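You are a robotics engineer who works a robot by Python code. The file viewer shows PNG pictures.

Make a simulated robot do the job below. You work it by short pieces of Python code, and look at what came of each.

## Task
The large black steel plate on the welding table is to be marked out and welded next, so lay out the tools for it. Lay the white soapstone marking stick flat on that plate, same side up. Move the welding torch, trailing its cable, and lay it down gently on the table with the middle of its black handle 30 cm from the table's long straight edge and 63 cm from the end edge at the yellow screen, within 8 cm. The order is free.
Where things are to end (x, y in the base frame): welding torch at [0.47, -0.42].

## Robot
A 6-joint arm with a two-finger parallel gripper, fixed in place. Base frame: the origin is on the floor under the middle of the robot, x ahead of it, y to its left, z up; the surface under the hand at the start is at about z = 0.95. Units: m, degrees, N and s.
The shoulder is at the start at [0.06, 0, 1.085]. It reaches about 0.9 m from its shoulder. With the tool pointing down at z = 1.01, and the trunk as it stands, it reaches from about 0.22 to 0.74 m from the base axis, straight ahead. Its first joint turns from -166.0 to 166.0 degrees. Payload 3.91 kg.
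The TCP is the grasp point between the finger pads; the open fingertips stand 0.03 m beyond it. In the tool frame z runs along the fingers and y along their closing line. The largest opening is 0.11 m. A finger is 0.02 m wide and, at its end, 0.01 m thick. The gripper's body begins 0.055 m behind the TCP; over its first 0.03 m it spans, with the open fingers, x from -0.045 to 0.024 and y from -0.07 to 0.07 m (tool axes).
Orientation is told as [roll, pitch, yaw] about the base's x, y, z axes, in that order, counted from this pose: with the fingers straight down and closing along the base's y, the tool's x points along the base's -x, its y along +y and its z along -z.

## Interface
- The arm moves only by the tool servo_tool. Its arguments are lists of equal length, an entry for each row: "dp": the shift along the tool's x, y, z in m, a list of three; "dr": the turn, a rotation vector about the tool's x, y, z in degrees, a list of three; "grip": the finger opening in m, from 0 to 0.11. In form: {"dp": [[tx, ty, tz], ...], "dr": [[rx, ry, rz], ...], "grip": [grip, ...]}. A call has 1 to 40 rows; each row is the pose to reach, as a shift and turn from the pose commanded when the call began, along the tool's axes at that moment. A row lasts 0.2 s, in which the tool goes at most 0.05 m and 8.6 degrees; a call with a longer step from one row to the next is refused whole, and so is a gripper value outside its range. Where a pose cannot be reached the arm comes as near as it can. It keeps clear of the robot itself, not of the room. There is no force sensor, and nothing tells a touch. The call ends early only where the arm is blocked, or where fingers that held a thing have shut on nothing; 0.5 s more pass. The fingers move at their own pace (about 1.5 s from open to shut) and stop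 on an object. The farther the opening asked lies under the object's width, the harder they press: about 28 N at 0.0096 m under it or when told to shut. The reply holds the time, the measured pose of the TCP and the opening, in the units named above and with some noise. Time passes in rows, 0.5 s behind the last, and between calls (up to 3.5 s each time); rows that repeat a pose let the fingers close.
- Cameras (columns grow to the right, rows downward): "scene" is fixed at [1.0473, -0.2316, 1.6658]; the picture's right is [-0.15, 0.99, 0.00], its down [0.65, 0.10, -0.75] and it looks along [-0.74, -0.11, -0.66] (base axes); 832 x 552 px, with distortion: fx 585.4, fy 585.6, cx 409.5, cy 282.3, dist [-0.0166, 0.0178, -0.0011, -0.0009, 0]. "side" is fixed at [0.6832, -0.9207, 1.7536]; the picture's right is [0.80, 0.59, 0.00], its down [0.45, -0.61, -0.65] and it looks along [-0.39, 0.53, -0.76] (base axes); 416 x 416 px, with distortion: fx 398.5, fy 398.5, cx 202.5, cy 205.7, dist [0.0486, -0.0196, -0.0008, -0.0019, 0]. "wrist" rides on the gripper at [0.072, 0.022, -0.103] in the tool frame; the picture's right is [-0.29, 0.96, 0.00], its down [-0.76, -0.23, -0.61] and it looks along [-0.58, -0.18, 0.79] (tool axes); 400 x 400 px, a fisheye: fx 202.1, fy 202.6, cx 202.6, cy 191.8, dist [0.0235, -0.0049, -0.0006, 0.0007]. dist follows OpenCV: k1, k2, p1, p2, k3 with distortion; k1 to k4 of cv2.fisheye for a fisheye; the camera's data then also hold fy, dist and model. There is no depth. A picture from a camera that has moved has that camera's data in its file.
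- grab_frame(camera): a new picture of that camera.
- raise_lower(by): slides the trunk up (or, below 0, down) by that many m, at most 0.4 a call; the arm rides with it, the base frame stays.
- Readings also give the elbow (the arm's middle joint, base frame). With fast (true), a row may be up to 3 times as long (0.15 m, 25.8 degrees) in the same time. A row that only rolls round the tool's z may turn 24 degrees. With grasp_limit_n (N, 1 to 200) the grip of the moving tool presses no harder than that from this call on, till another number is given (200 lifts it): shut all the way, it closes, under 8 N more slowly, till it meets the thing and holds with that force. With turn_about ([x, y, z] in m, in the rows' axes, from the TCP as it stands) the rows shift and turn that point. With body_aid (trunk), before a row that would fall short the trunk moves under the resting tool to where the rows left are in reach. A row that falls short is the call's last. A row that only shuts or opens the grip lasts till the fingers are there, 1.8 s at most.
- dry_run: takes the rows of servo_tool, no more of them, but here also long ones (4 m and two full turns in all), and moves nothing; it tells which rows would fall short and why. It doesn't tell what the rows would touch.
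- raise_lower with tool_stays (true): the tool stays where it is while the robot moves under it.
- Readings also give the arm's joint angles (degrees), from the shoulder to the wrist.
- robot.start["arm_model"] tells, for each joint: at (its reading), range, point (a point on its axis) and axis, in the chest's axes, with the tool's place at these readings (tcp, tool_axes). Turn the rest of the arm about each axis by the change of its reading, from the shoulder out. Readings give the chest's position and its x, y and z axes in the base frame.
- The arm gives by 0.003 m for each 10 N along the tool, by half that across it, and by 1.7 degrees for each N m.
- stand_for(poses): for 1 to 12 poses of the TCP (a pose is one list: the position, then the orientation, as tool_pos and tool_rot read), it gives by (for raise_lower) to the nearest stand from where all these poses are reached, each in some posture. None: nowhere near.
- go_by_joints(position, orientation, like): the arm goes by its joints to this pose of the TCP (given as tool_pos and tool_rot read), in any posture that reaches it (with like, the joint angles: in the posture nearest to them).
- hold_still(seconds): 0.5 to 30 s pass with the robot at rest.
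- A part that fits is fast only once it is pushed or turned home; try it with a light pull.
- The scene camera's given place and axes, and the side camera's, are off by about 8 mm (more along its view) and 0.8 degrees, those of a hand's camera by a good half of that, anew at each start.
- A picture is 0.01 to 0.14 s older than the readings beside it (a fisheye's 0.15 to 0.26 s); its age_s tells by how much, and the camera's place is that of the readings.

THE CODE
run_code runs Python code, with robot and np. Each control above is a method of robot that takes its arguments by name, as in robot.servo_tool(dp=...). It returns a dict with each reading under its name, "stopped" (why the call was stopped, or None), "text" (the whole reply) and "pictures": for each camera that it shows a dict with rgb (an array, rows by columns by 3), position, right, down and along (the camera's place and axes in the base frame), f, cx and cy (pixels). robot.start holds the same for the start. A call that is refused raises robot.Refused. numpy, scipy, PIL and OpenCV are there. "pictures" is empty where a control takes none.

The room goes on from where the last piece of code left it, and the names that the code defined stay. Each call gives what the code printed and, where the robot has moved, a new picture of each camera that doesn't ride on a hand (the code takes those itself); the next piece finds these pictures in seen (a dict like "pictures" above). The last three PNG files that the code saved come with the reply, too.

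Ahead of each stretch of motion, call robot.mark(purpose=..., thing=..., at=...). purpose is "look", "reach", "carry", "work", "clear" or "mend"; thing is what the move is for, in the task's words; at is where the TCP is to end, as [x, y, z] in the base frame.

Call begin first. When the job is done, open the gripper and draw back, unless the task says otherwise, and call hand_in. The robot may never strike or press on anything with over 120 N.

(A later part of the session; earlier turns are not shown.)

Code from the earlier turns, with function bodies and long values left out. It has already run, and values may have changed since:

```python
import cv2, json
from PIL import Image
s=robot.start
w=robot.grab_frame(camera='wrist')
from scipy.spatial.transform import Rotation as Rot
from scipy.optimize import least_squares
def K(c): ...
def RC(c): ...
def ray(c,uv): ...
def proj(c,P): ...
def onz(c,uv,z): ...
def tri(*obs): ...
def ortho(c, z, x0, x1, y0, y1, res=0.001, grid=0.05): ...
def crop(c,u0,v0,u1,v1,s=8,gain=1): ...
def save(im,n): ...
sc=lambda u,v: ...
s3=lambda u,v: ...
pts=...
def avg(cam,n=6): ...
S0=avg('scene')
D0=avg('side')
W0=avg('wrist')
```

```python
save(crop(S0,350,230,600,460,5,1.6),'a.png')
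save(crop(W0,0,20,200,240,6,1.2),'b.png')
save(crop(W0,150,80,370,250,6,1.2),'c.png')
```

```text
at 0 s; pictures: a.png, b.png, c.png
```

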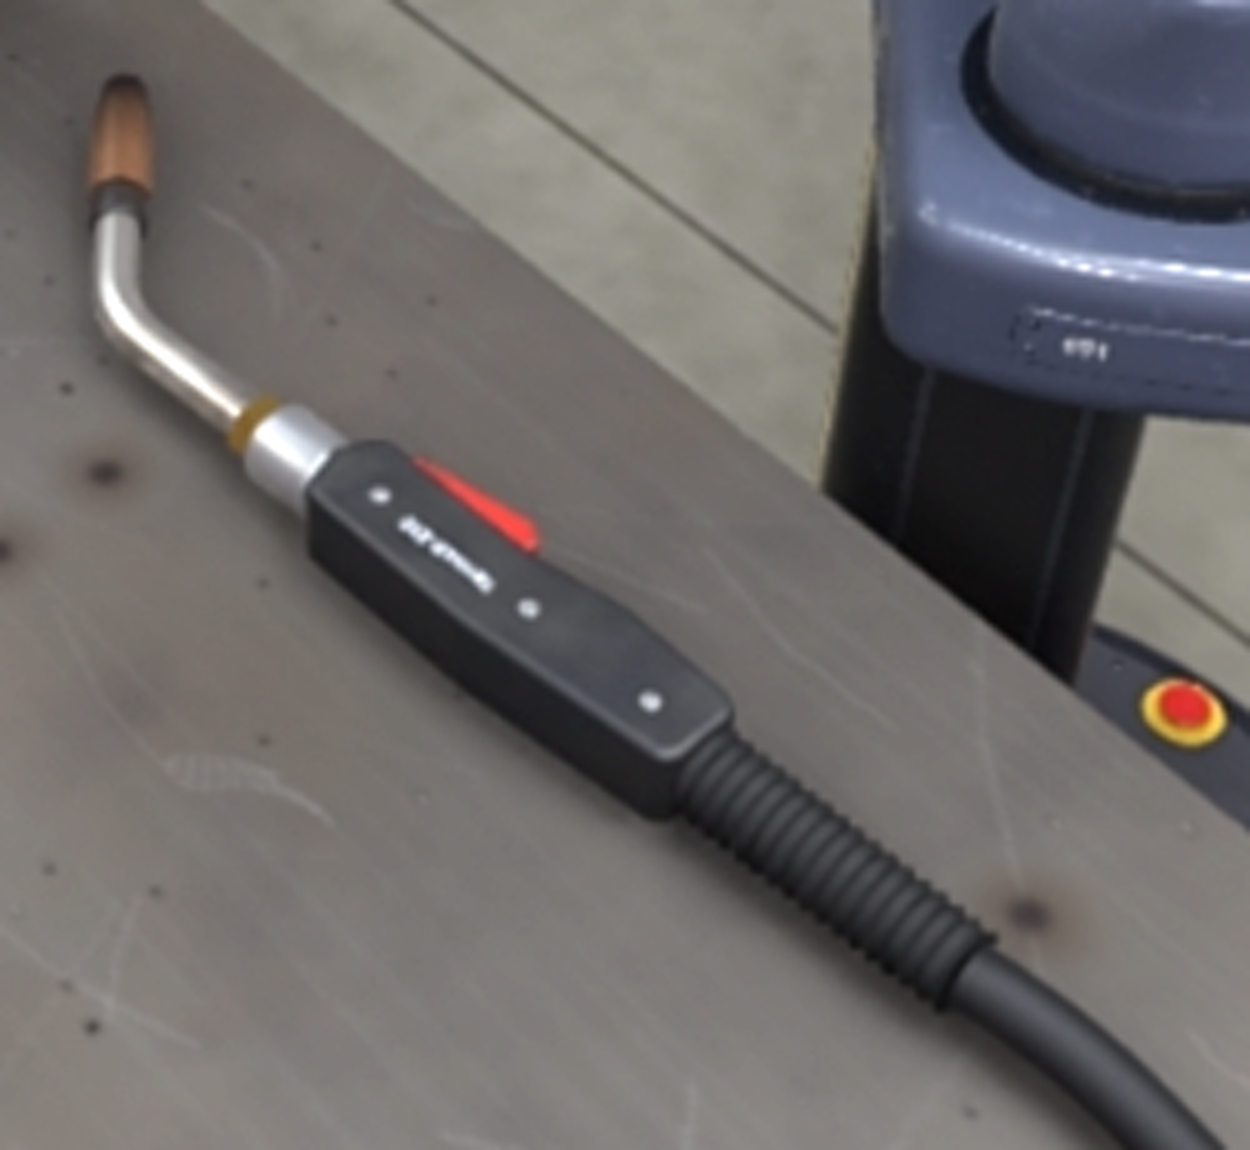

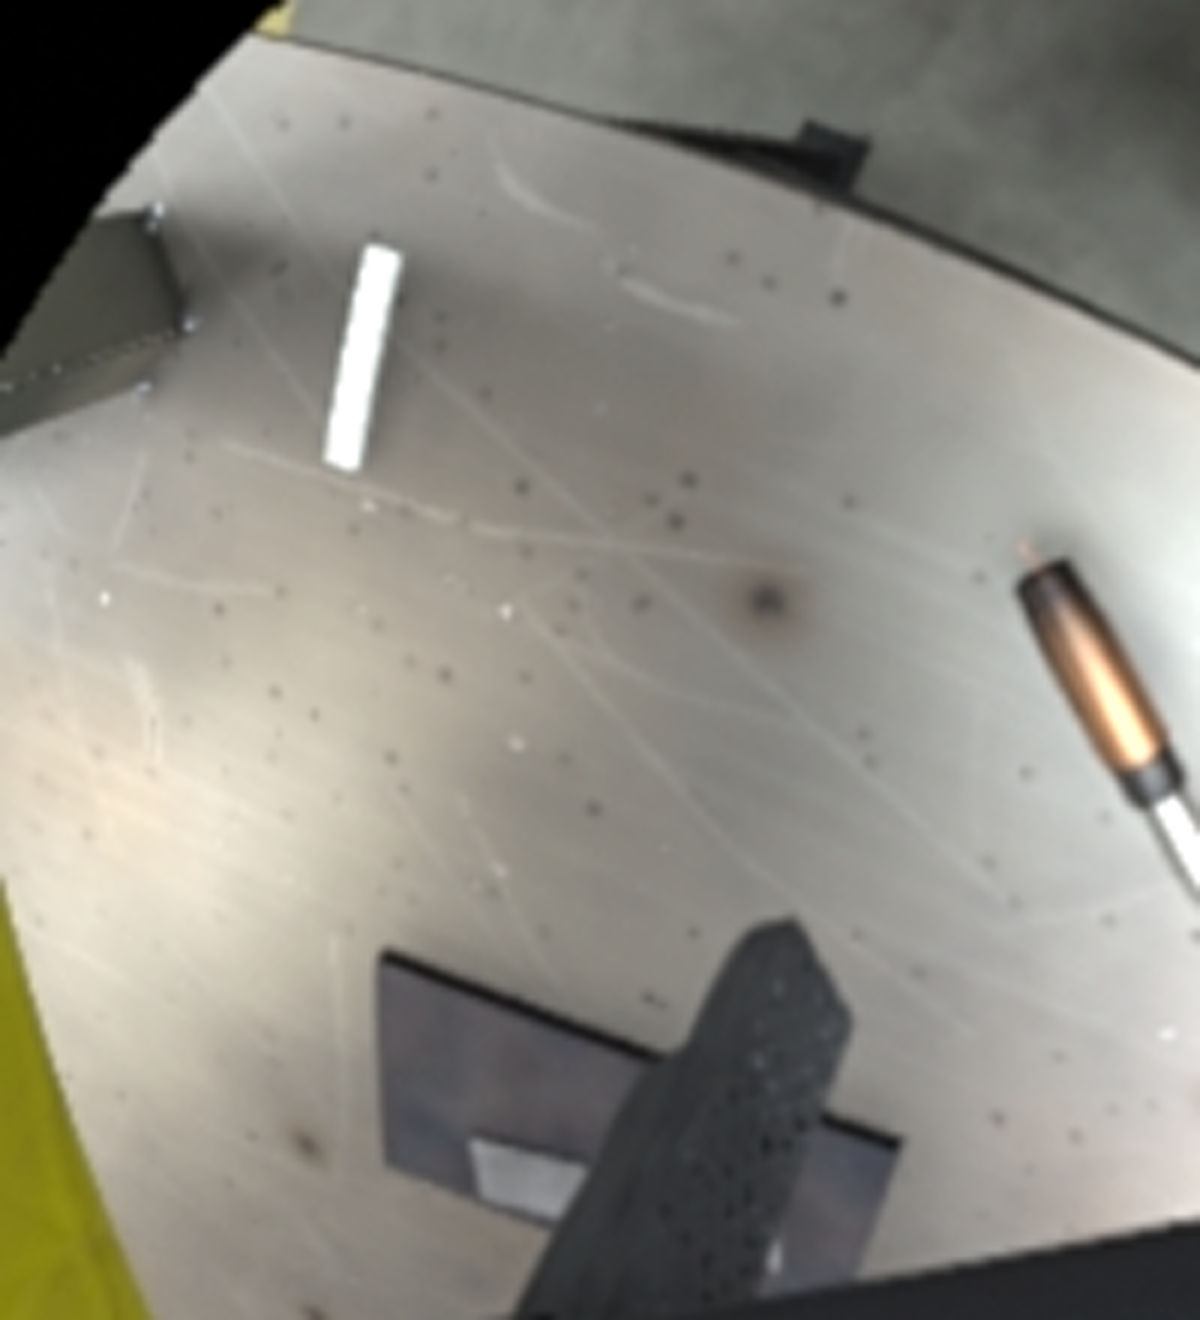

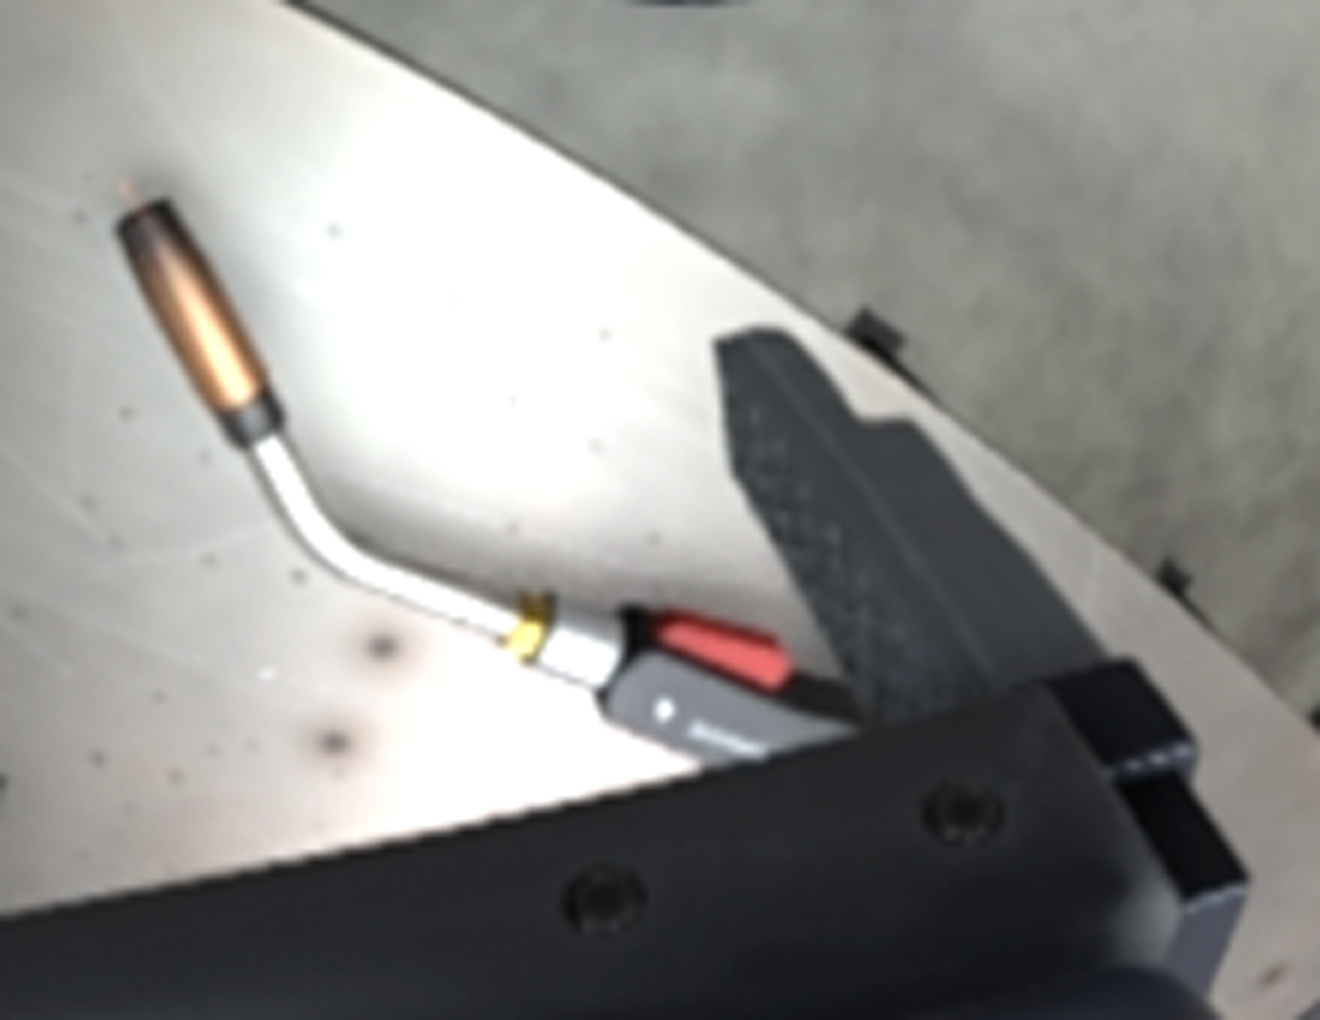

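```python
def cc(u0,v0,s): return lambda u,v:(u0+(u+.5)/s-.5,v0+(v+.5)/s-.5)
Sa=cc(210,0,5);Sb=cc(125,240,8);Dc=cc(0,130,5);St=cc(350,230,5);Wb=cc(0,20,6);Wc=cc(150,80,6)
R0=np.diag([-1.,1,-1])
def toolR(rpy): return Rot.from_euler('xyz',rpy,degrees=True).as_matrix()@R0
cams={'S':S0,'D':D0,'W0':W0}
# name: (kind, obs) ; kind 't' on table, 'f' free, or a known point
OB={
'spot1':('t',{'S':sc(662,491),'D':Dc(699,451),'W0':Wb(768,599)}),
'spot2':('t',{'S':St(105,472),'D':s3(685,684),'W0':Wc(383,647)}),
'spot3':('t',{'S':sc(698,680),'D':s3(705,731),'W0':Wc(335,743)}),
'spot4':('t',{'S':sc(228,554),'D':Dc(316,1221),'W0':Wb(305,1143)}),
'spot5':('t',{'S':St(1027,914),'D':s3(990,553)}),
'd1':('t',{'S':Sa(790,1123),'D':Dc(663,317),'W0':Wb(838,297)}),
'd2':('t',{'S':Sa(492,1115),'D':Dc(515,466),'W0':Wb(521,486)}),
'd3':('t',{'S':Sb(1204,130),'D':Dc(629,621),'W0':Wb(594,807)}),
'd4':('t',{'S':Sb(997,342),'D':Dc(720,741),'W0':Wb(650,997)}),
'd5':('t',{'S':St(67,388),'D':Dc(1059,482),'W0':Wc(298,576)}),
'd6':('t',{'S':Sb(211,957),'D':Dc(932,1165)}),
'd7':('t',{'S':Sa(52,1000),'D':Dc(222,633),'W0':Wb(105,598)}),
'd8':('t',{'S':St(317,246),'W0':Wc(604,333)}),
'post1':('f',{'S':Sa(347,935),'D':Dc(209,473),'W0':Wb(190,324)}),
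'post2':('f',{'S':Sa(261,937),'D':Dc(148,525),'W0':Wb(144,387)}),
'post3':('f',{'S':Sa(379,884),'W0':Wb(157,210)}),
'screw':('f',{'S':St(379,495),'D':s3(779,607),'W0':Wc(663,710)}),
'screw2':('f',{'S':St(528,608),'D':s3(850,594)}),
'screw3':('f',{'S':St(651,701),'D':s3(903,583)}),
'pl1':('f',{'S':Sb(630,100),'D':Dc(445,832),'W0':Wb(381,962)}),
'pl2':('f',{'S':Sb(1172,643),'D':Dc(979,729),'W0':Wb(904,1149)}),
'pl3':('f',{'S':Sb(603,954),'D':Dc(1042,993)}),
'pl4':('f',{'S':Sb(98,344),'D':Dc(457,1122),'W0':Wb(386,1163)}),
'g1':('f',{'S':Sb(408,336),'D':Dc(574,969),'W0':Wb(469,1138)}),
'g2':('f',{'S':Sb(249,433),'D':Dc(600,1060),'W0':Wb(482,1198)}),
'g3':('f',{'S':Sb(686,750),'D':Dc(946,920)}),
'g4':('f',{'S':Sb(840,636),'D':Dc(912,843)}),
'stA':('f',{'S':Sa(526,979),'D':Dc(373,384),'W0':Wb(385,247)}),
'stB':('f',{'S':Sa(376,1043),'D':Dc(369,504),'W0':Wb(342,467)}),
}
def adj(c,d,local):
    c=dict(c);R=RC(c)
    c['position']=c['position']+d[:3]@R
    R=Rot.from_rotvec(d[3:6]).as_matrix()@R
    c['right'],c['down'],c['along']=R;return c
tcp0=np.array([0.1785,-0.3552,1.2045])
for nm,y in(('L',-.06),('R',.06)):
    P=tcp0+[0,y,-.03];print(nm,proj(S0,P),proj(D0,P),proj(W0,P))
print(Sa(776,755),Sa(1141,780),Dc(793,50))
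OB['tipL']=(tcp0+[0,-.06,-.03],{'S':Sa(776,752),'D':Dc(793,48)})
OB['tipR']=(tcp0+[0,.06,-.03],{'S':Sa(1141,777)})
def BA(verbose=True):
    global CAL,ZT,PT,COV
    names=list(OB)
    x0=[np.zeros(18),[.95]]
    for n in names:
        k,o=OB[n]
        x0.append(k if not isinstance(k,str) else tri(*[(cams[c],uv) for c,uv in o.items()])[0])
    x0=np.concatenate(x0)
    def res(x,det=False):
        C={k:adj(c,x[{'S':0,'D':6,'W':12}[k[0]]:][:6],0) for k,c in cams.items()}
        a=np.radians(.6)
        r=[x[:6]/[.006,.006,.01,a,a,a],x[6:12]/[.006,.006,.01,a,a,a],x[12:18]/[.003,.003,.004,a*.6,a*.6,a*.6],[(x[18]-.95)/.005]]
        for i,n in enumerate(names):
            P=x[19+3*i:22+3*i];k,o=OB[n]
            if not isinstance(k,str): r.append((P-k)/.0015)
            elif k=='t': r.append([(P[2]-x[18])/.0003])
            e={c:proj(C[c],P)[0]-uv for c,uv in o.items()}
            r+= [v/.35 for v in e.values()]
            if det: print(n,P,{c:np.round(v,1).tolist() for c,v in e.items()})
        return np.concatenate(r)
    sol=least_squares(res,x0,loss='soft_l1',f_scale=2,x_scale=.01)
    x=sol.x;COV=np.linalg.inv(sol.jac.T@sol.jac)
    if verbose: res(x,True)
    CAL={'S':x[:6],'D':x[6:12],'W':x[12:18]};ZT=x[18];PT={n:x[19+3*i:22+3*i] for i,n in enumerate(names)}
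    for k,v in CAL.items(): print(k,v[:3],np.degrees(v[3:]))
    print('ZT',ZT,np.sqrt(COV[18,18]))
BA()
```

```text
L [[377.6938 153.0463]] [[155.4999 135.9449]] [[133.5139 184.5266]]
R [[448.4056 158.3306]] [[188.1391 110.1126]] [[280.4664 146.0142]]
(364.8, 150.6) (437.8, 155.6) (158.2, 139.6)
spot1 [ 0.1618 -0.4977  0.9512] {'S': [0.0, 0.1], 'D': [-0.1, -0.4], 'W0': [-0.1, 0.2]}
spot2 [ 0.3622 -0.3828  0.9513] {'S': [0.0, -0.1], 'D': [0.0, 0.1], 'W0': [0.1, -0.0]}
spot3 [ 0.4024 -0.4124  0.9512] {'S': [-0.3, -0.0], 'D': [0.1, -0.3], 'W0': [0.2, -0.0]}
spot4 [ 0.305  -0.8711  0.9512] {'S': [0.0, -0.3], 'D': [0.1, 0.1], 'W0': [0.1, 0.1]}
spot5 [ 0.5042 -0.0847  0.9513] {'S': [0.1, -0.0], 'D': [-0.0, 0.2]}
d1 [ 0.0828 -0.4393  0.9512] {'S': [-0.1, -0.2], 'D': [0.2, -0.2], 'W0': [0.0, 0.1]}
d2 [ 0.0933 -0.5615  0.9512] {'S': [-0.1, -0.3], 'D': [0.0, -0.2], 'W0': [0.2, 0.1]}
d3 [ 0.2068 -0.5961  0.9511] {'S': [-0.1, -0.2], 'D': [0.1, -0.2], 'W0': [-0.0, 0.3]}
d4 [ 0.2872 -0.6198  0.9512] {'S': [-0.0, -0.1], 'D': [0.1, -0.1], 'W0': [-0.1, 0.1]}
d5 [ 0.324  -0.4034  0.9512] {'S': [-0.2, -0.1], 'D': [-0.2, -0.1], 'W0': [0.4, 0.1]}
d6 [ 0.4848 -0.7132  0.9513] {'S': [0.1, 0.1], 'D': [-0.1, 0.1]}
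d7 [ 0.0387 -0.7642  0.9517] {'S': [2.4, 0.4], 'D': [-21.6, 9.9], 'W0': [1.4, -0.1]}
d8 [ 0.25   -0.3235  0.9516] {'S': [0.8, 4.0], 'W0': [-21.5, -0.3]}
post1 [-0.0247 -0.6582  0.9545] {'S': [-0.3, -0.1], 'D': [-0.0, -0.2], 'W0': [0.3, -0.1]}
post2 [-0.0211 -0.6963  0.9524] {'S': [-0.2, -0.0], 'D': [0.8, 0.3], 'W0': [-0.7, -0.4]}
post3 [-0.0721 -0.6568  0.9513] {'S': [0.2, 0.2], 'W0': [-0.2, 0.0]}
screw [ 0.3932 -0.2877  0.9851] {'S': [-0.1, -0.0], 'D': [-0.1, 0.1], 'W0': [0.2, 0.0]}
screw2 [ 0.435  -0.2373  0.9852] {'S': [-0.0, 0.0], 'D': [-0.0, -0.0]}
screw3 [ 0.4663 -0.1984  0.9848] {'S': [0.1, -0.1], 'D': [0.1, 0.2]}
pl1 [ 0.2267 -0.7288  0.9613] {'S': [-0.0, 0.1], 'D': [0.5, 0.0], 'W0': [-0.8, -0.1]}
pl2 [ 0.3826 -0.5477  0.9592] {'S': [0.1, 0.0], 'D': [-0.0, 0.1], 'W0': [-0.1, 0.1]}
pl3 [ 0.4801 -0.6324  0.9593] {'S': [-0.0, 0.0], 'D': [-0.0, -0.1]}
pl4 [ 0.324  -0.8139  0.9598] {'S': [0.1, 0.0], 'D': [-0.1, 0.1], 'W0': [0.0, 0.1]}
g1 [ 0.3186 -0.7422  0.966 ] {'S': [-0.1, -0.0], 'D': [0.0, -0.0], 'W0': [0.1, -0.1]}
g2 [ 0.3534 -0.7633  0.9653] {'S': [-0.2, 0.2], 'D': [-0.3, -0.3], 'W0': [0.2, 0.1]}
g3 [ 0.4305 -0.6333  0.9655] {'S': [0.1, -0.2], 'D': [0.1, 0.3]}
g4 [ 0.3961 -0.6136  0.966 ] {'S': [-0.0, 0.0], 'D': [-0.0, -0.0]}
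stA [-0.0017 -0.5701  0.9548] {'S': [0.2, -0.3], 'D': [0.1, 0.6], 'W0': [-0.1, -0.0]}
stB [ 0.054  -0.6227  0.9535] {'S': [-0.6, 0.1], 'D': [0.2, -0.4], 'W0': [0.1, -0.2]}
tipL [ 0.1796 -0.4161  1.1742] {'S': [0.0, 0.2], 'D': [-0.2, -0.4]}
tipR [ 0.1787 -0.2944  1.174 ] {'S': [-0.1, -0.1]}
S [ 0.     -0.0012  0.0128] [ 0.2438 -1.0086 -0.6038]
D [-0.0057 -0.0047 -0.0054] [-0.0047 -0.0864  0.1812]
W [ 0.0001 -0.001  -0.0089] [ 0.2051 -0.3471  0.4615]
ZT 0.951284422947951 0.0020916026176475955
at 0 s; pictures: none, as the robot has not moved
```

```python
del OB['d7'],OB['d8']
BA(False)
def C(c,k): return adj(c,CAL[k],0)
S=C(S0,'S');D=C(D0,'D');W=C(W0,'W')
for n in ['post1','post2','post3','pl1','pl2','pl3','pl4','g1','g4','stA','stB','screw','screw2','screw3']: print(n,PT[n])
e1=onz(S,[sc(600,318),sc(1586,1103)],ZT)[:,:2];e2=onz(S,[sc(503,321),sc(0,524)],ZT)[:,:2]
def dl(e,p):
    d=e[1]-e[0];d=d/np.linalg.norm(d);q=np.array(p)-e[0];return abs(d[0]*q[1]-d[1]*q[0])
print(e1,e2,dl(e1,[.47,-.42]),dl(e2,[.47,-.42]))
def draw(c,lines,s=2,gain=1.3):
    im=crop(c,0,0,2000,2000,s,gain)
    for L in lines:
        L=np.array(L,float);P=np.concatenate([np.linspace(a,b,20) for a,b in zip(L[:-1],L[1:])])
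        uv=(proj(c,P)+.5)*s-.5
        cv2.polylines(im,[np.round(uv*16).astype(np.int32)],False,(255,0,0),1,cv2.LINE_AA,4)
    return im
L=[[[x,y,.951],[x,y,1.6]] for x,y in[(-.027,-.659),(-.024,-.705),(-.075,-.661),(.026,-.596)]]
save(draw(S,L),'a.png');save(draw(D,L),'b.png')
save(np.hstack([ortho(S,.985,.33,.58,-.35,-.08,.0004,.05),ortho(D,.985,.33,.58,-.35,-.08,.0004,.05)]),'c.png')
```

```text
S [0.0015 0.002  0.0156] [ 0.0218 -0.9119 -0.6081]
D [-0.0051 -0.0042 -0.0042] [-0.0475  0.0185  0.0728]
W [ 0.0011  0.0005 -0.0096] [-0.1392 -0.1913  0.4814]
ZT 0.9507660351618092 0.0020961178159601954
post1 [-0.0264 -0.6585  0.9554]
post2 [-0.0229 -0.6968  0.9533]
post3 [-0.0749 -0.6581  0.9516]
pl1 [ 0.2252 -0.7289  0.9615]
pl2 [ 0.3811 -0.5477  0.9588]
pl3 [ 0.4784 -0.6323  0.9584]
pl4 [ 0.3224 -0.814   0.9597]
g1 [ 0.3171 -0.7423  0.9659]
g4 [ 0.3945 -0.6137  0.9655]
stA [-0.0035 -0.5704  0.9554]
stB [ 0.0525 -0.623   0.9541]
screw [ 0.392  -0.2879  0.9847]
screw2 [ 0.4335 -0.2377  0.9845]
screw3 [ 0.4649 -0.1989  0.9841]
[[-0.1587 -0.648 ]
 [ 0.6706  0.1867]] [[-0.1366 -0.7601]
 [ 0.2917 -1.1056]] 0.28530000533976807 0.6456152997227151
at 0 s; pictures: a.png, b.png, c.png
```

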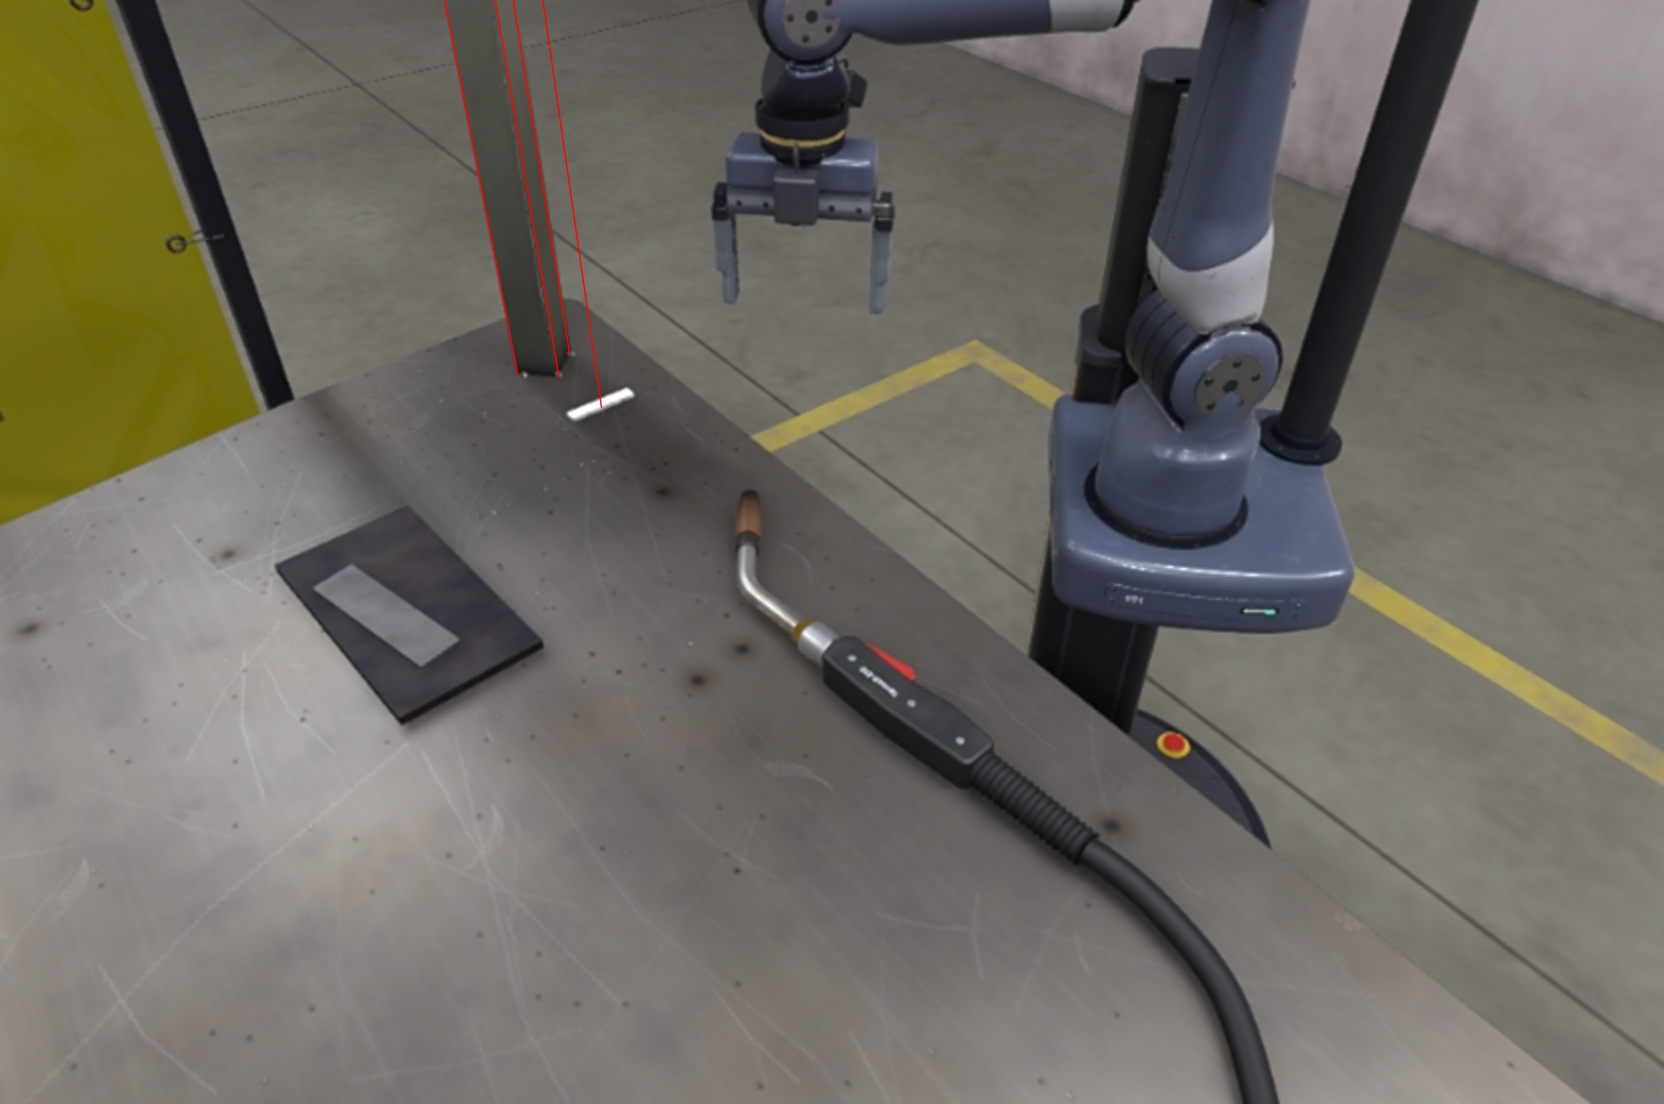

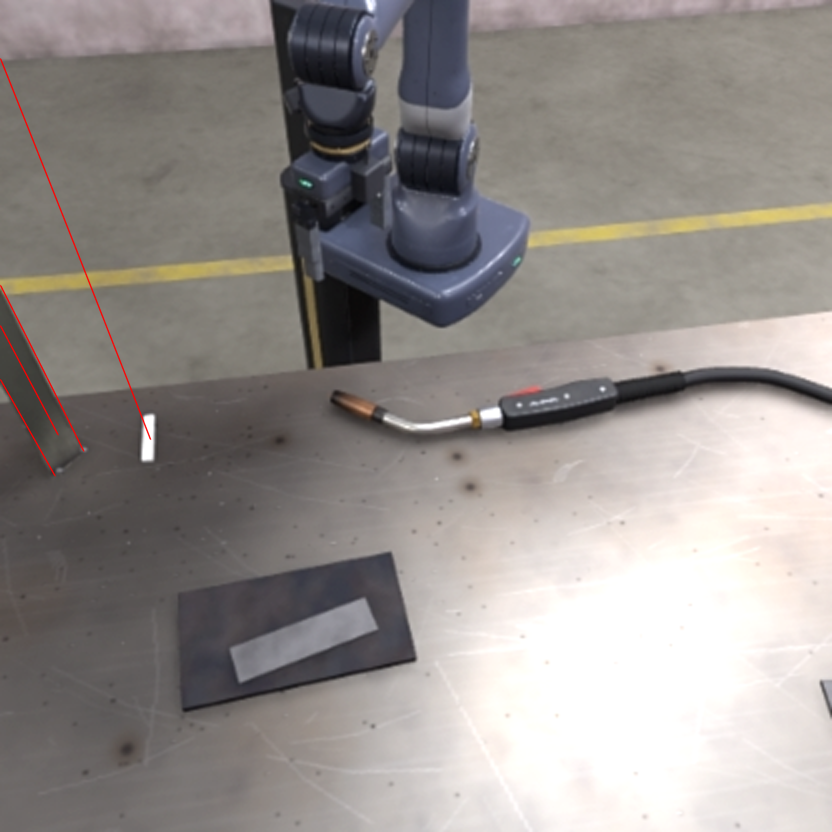

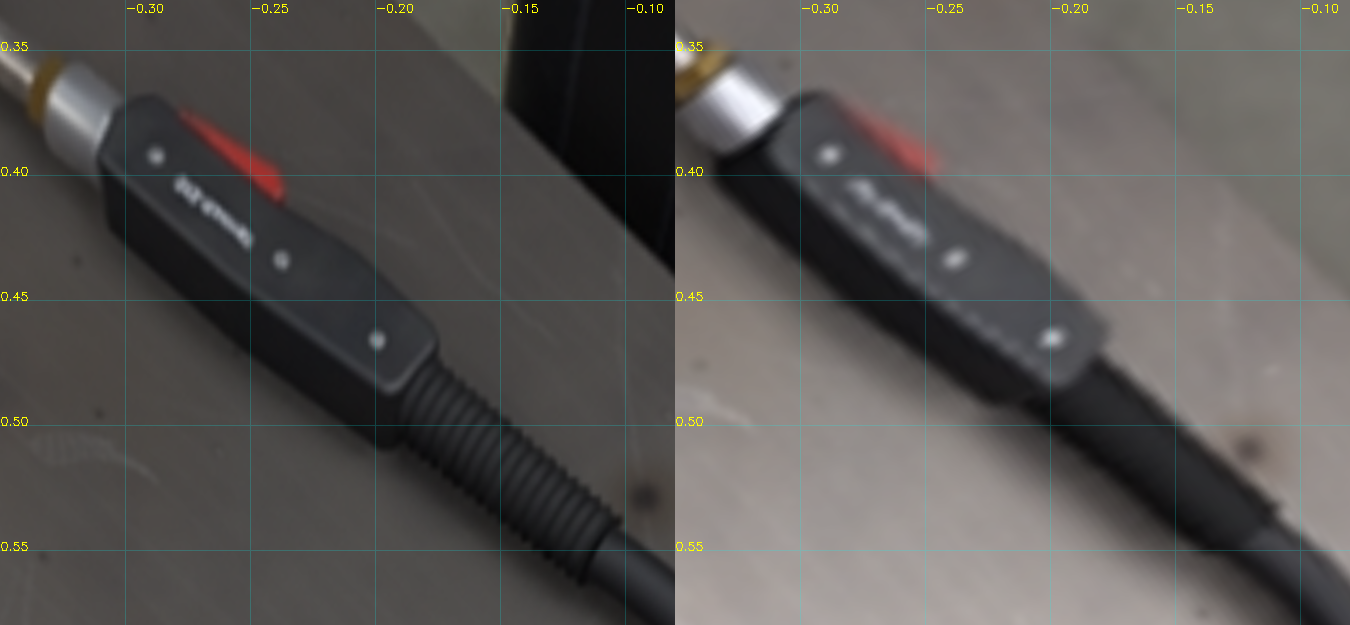

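```python
from scipy.spatial.transform import Slerp
from scipy.special import comb
CP=np.array([0.1787,-0.3548,1.204]);CR=toolR([0,0,0]);CG=.11
LOG=[]
def rows(poses):
    return dict(dp=[(CR.T@(p-CP)).tolist() for p,R,g in poses],dr=[Rot.from_matrix(CR.T@R).as_rotvec(degrees=True).tolist() for p,R,g in poses],grip=[float(g) for p,R,g in poses])
def ss(t): t=np.clip(t,0,1);return t*t*(3-2*t)
def bez(ctrl,R1,g1,n,rwin=(0,1),gwin=(0,1),start=None):
    p0,Ra,g0=start or (CP,CR,CG)
    ctrl=np.array([p0]+list(ctrl),float);m=len(ctrl)-1;out=[]
    sl=Slerp([0,1],Rot.from_matrix([Ra,R1]))
    for i in range(1,n+1):
        t=i/n;s=ss(t)
        p=sum(comb(m,k)*s**k*(1-s)**(m-k)*ctrl[k] for k in range(m+1))
        out.append((p,sl(ss((t-rwin[0])/(rwin[1]-rwin[0]))).as_matrix(),g0+(g1-g0)*np.clip((t-gwin[0])/(gwin[1]-gwin[0]),0,1)))
    return out
def steps(poses):
    P=[(CP,CR,CG)]+poses
    return max(np.linalg.norm(a[0]-b[0]) for a,b in zip(P,P[1:])),max(np.degrees(Rot.from_matrix(a[1].T@b[1]).magnitude()) for a,b in zip(P,P[1:]))
def go(poses,**kw):
    global CP,CR,CG
    r=robot.servo_tool(**rows(poses),**kw)
    CP,CR,CG=poses[-1];CP=np.array(CP);LOG.append((CP,CR,r))
    print(r['text']);print('stopped',r['stopped'],'cmd',CP,'err',np.array(r['tool_pos'])-CP)
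    return r
stick=(PT['stA']+PT['stB'])/2
Rg=toolR([0,-10,-43.2]);Rp=toolR([0,-10,-126])
def tcp_for(tip,R): return np.array(tip)-.03*R[:,2]
pre=tcp_for([stick[0],stick[1],.99],Rg)
path=bez([[.10,-.47,1.17],pre+[.01,.015,.07],pre],Rg,.036,13,rwin=(0,.85),gwin=(0,.55))
print(steps(path))
u=(PT['pl2']-PT['pl1'])[:2];u/=np.linalg.norm(u);v=np.array([u[1],-u[0]])
for uu in(.13,.145,.16):
    pl=PT['pl1'][:2]+uu*u+.03*v
    test=path+[(tcp_for([*stick[:2],.952],Rg),Rg,.03),(pre,Rg,.03),(tcp_for([*pl,.995],Rp),Rp,.03),(tcp_for([*pl,.96],Rp),Rp,.03)]
    print(uu,pl,robot.dry_run(**rows(test))['text'])
```

```text
(np.float64(0.04426085831963635), np.float64(5.995452811039943))
0.13 [ 0.3327 -0.6499] every row is in reach
0.145 [ 0.3425 -0.6385] every row is in reach
0.16 [ 0.3523 -0.6272] every row is in reach
at 0 s; pictures: scene, side
```

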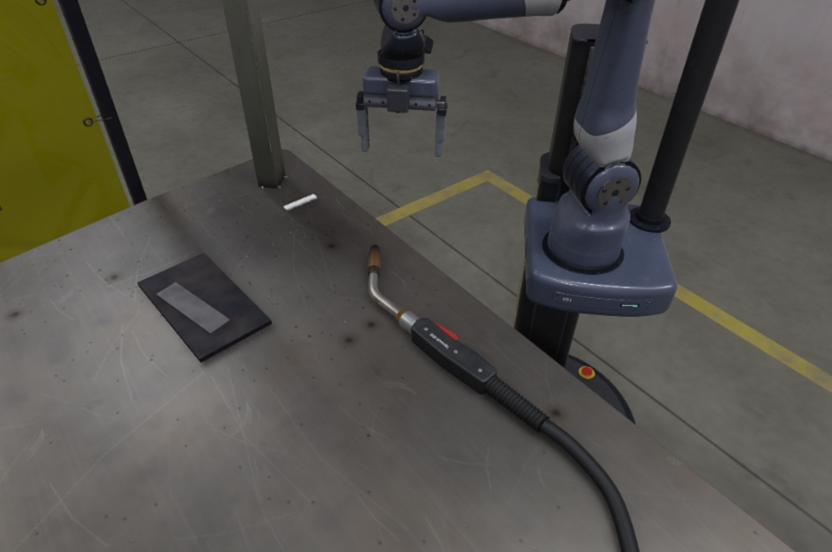

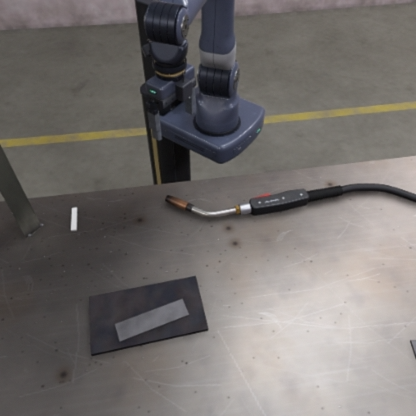

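```python
robot.mark(purpose='reach',thing='white soapstone marking stick',at=tcp_for([*stick[:2],.952],Rg).round(4).tolist())
r=go(path)
W1=avg('wrist');S1=avg('scene');D1=avg('side')
print(W1['position'],CP+CR@[.072,.022,-.103])
save(crop(W1,0,0,400,400,3),'a.png')
save(crop(S1,230,60,380,230,7,1.5),'b.png')
save(crop(D1,0,100,150,250,7,1.5),'c.png')
```

```text
time: 3.5
tool_pos: [0.0217, -0.5934, 1.0196]
tool_rot: [0.1, -10.1, -43.1]
opening: 0.0358
joint angles: [96.5, 49.4, 0.0, 56.8, 8.7, 67.9, -56.3]
elbow: [0.0298, -0.2537, 1.3466]
joints allow a turn about the tool's z of: [220.0, -110.0]
trunk travel left (down, up): [-0.525, 0.065]
chest position: [-0.0005, -0.0017, 1.0845]
chest axes: [[1.0, 0.0, 0.0004], [0.0, 1.0, 0.0009], [-0.0004, -0.0009, 1.0]]
stopped None cmd [ 0.0207 -0.5931  1.0195] err [ 0.001  -0.0003  0.0001]
[-0.0287 -0.5156  1.1092] [-0.0289 -0.5163  1.1085]
at 4 s; pictures: scene, side, a.png, b.png, c.png
```

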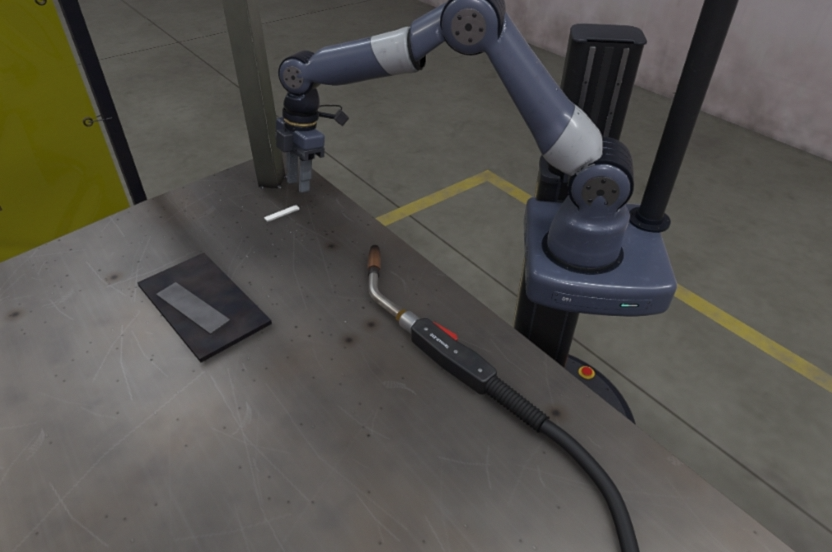

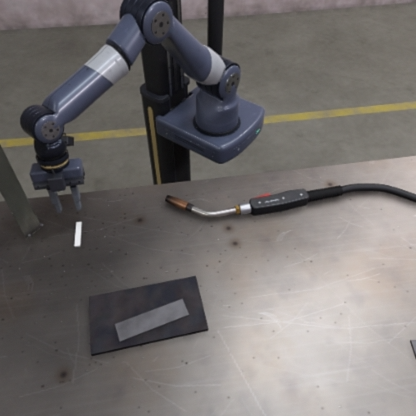

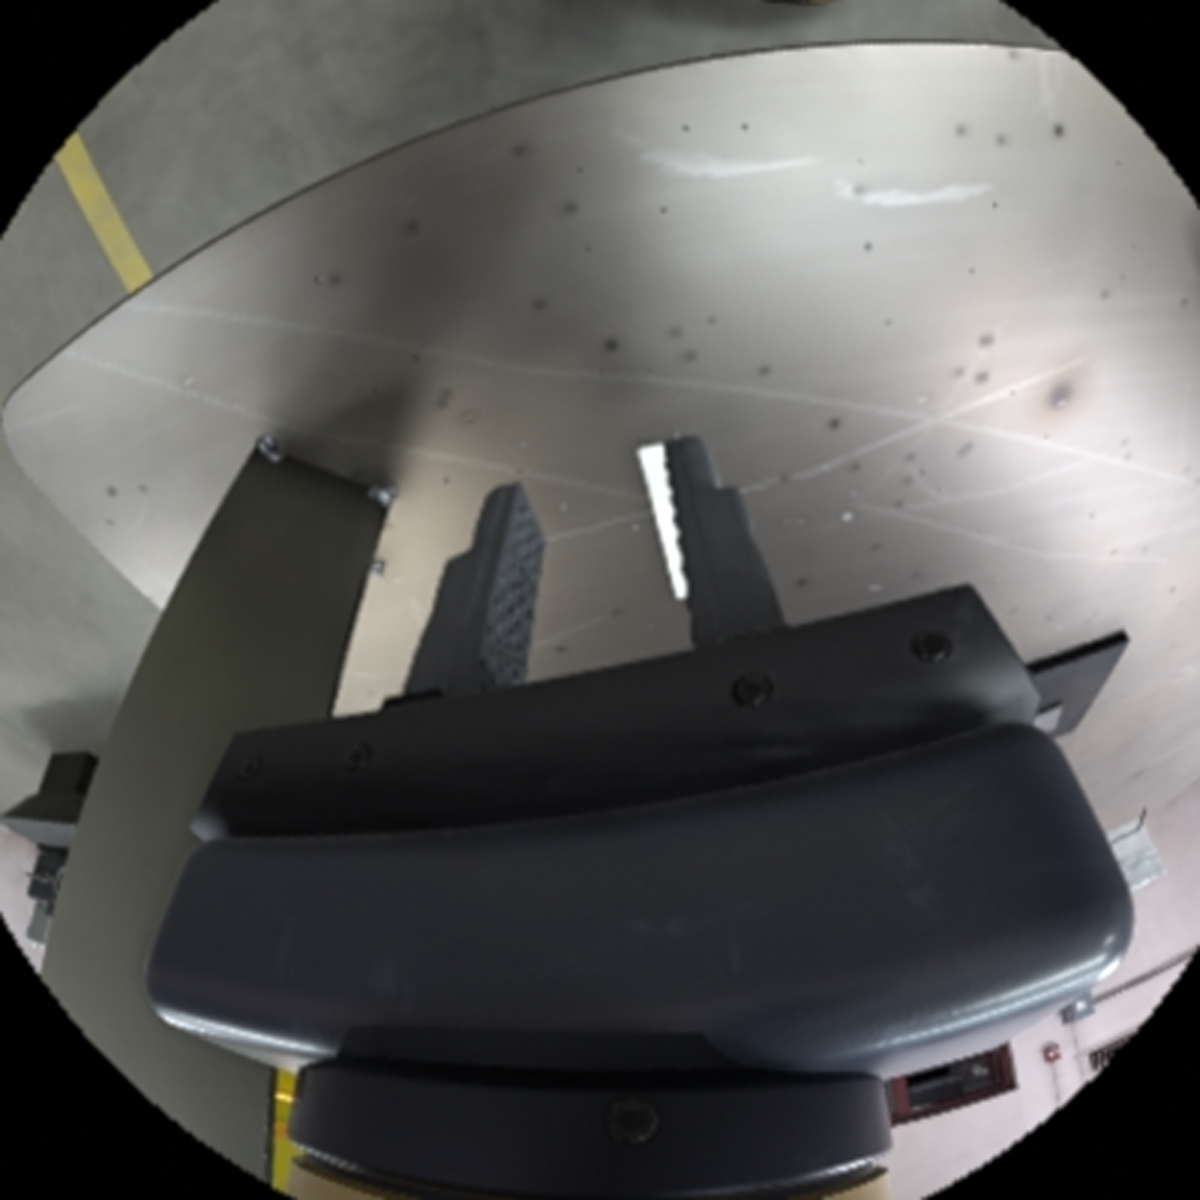

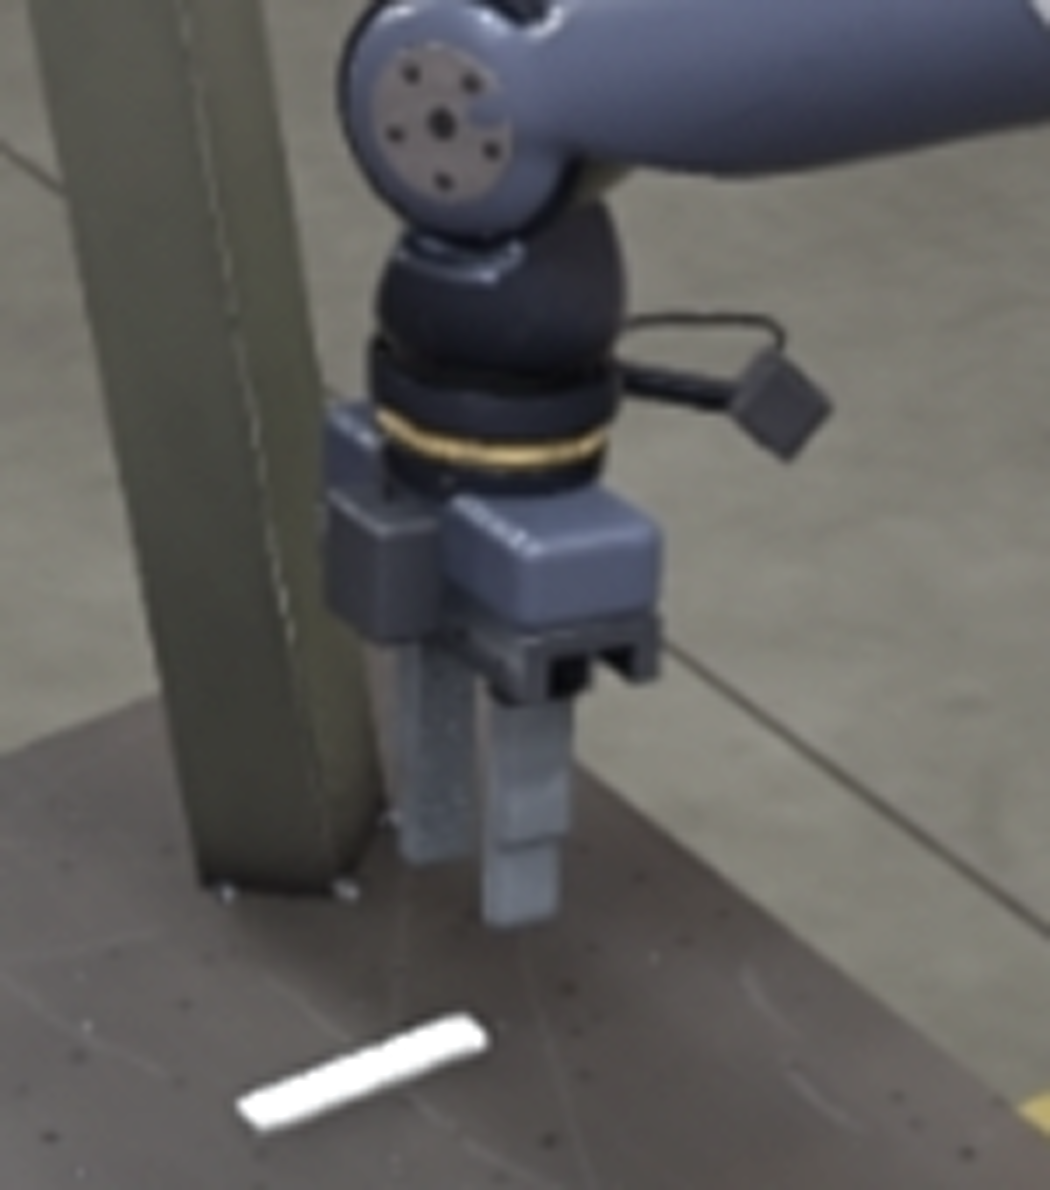

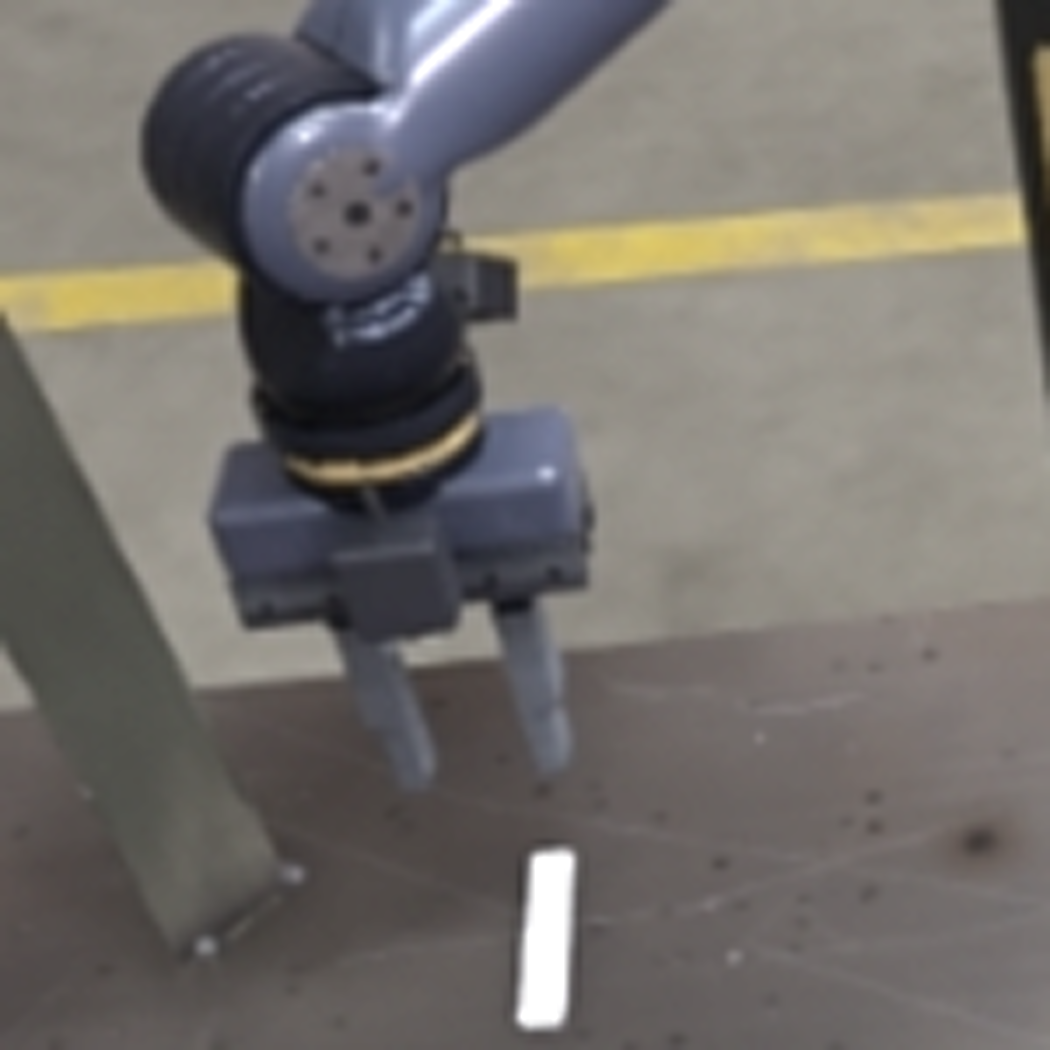

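```python
S1c=cc(230,60,7);D1c=cc(0,100,7)
cams['W1']=W1
for n,uv in {'spot1':(1060,396),'d1':(1058,130),'d2':(834,423),'d3':(1,1),'post1':(381,495),'post2':(378,568),'post3':(269,447),'pl2':(1128,640)}.items():
    print(n,proj(C(W1,'W'),PT[n])*3+1,uv)
    if n!='d3': OB[n][1]['W1']=s3(*uv)
def hp(im):
    g=im.astype(np.float32).mean(2)+5
    return cv2.GaussianBlur(g,(0,0),1)/cv2.GaussianBlur(g,(0,0),10)
def vis(im): return np.clip(128+(hp(im)-1)*900,0,255).astype(np.uint8)
box=(-.12,.30,-.78,-.38,.0007,0)
ims=[vis(ortho(c,ZT,*box)) for c in(C(W0,'W'),C(W1,'W'),C(S1,'S'),C(D1,'D'))]
save(np.vstack([np.hstack(ims[:2]),np.hstack(ims[2:])]),'a.png')
save(crop(W1,120,120,280,240,8,1.3),'b.png')
```

```text
spot1 [[1044.5958  398.6103]] (1060, 396)
d1 [[1040.1295  136.2271]] (1058, 130)
d2 [[818.428 429.589]] (834, 423)
d3 [[929.1306 592.3206]] (1, 1)
post1 [[383.489  503.1145]] (381, 495)
post2 [[367.8064 568.8499]] (378, 568)
post3 [[261.181  448.9251]] (269, 447)
pl2 [[1121.1837  639.5011]] (1128, 640)
at 4 s; pictures: a.png, b.png
```

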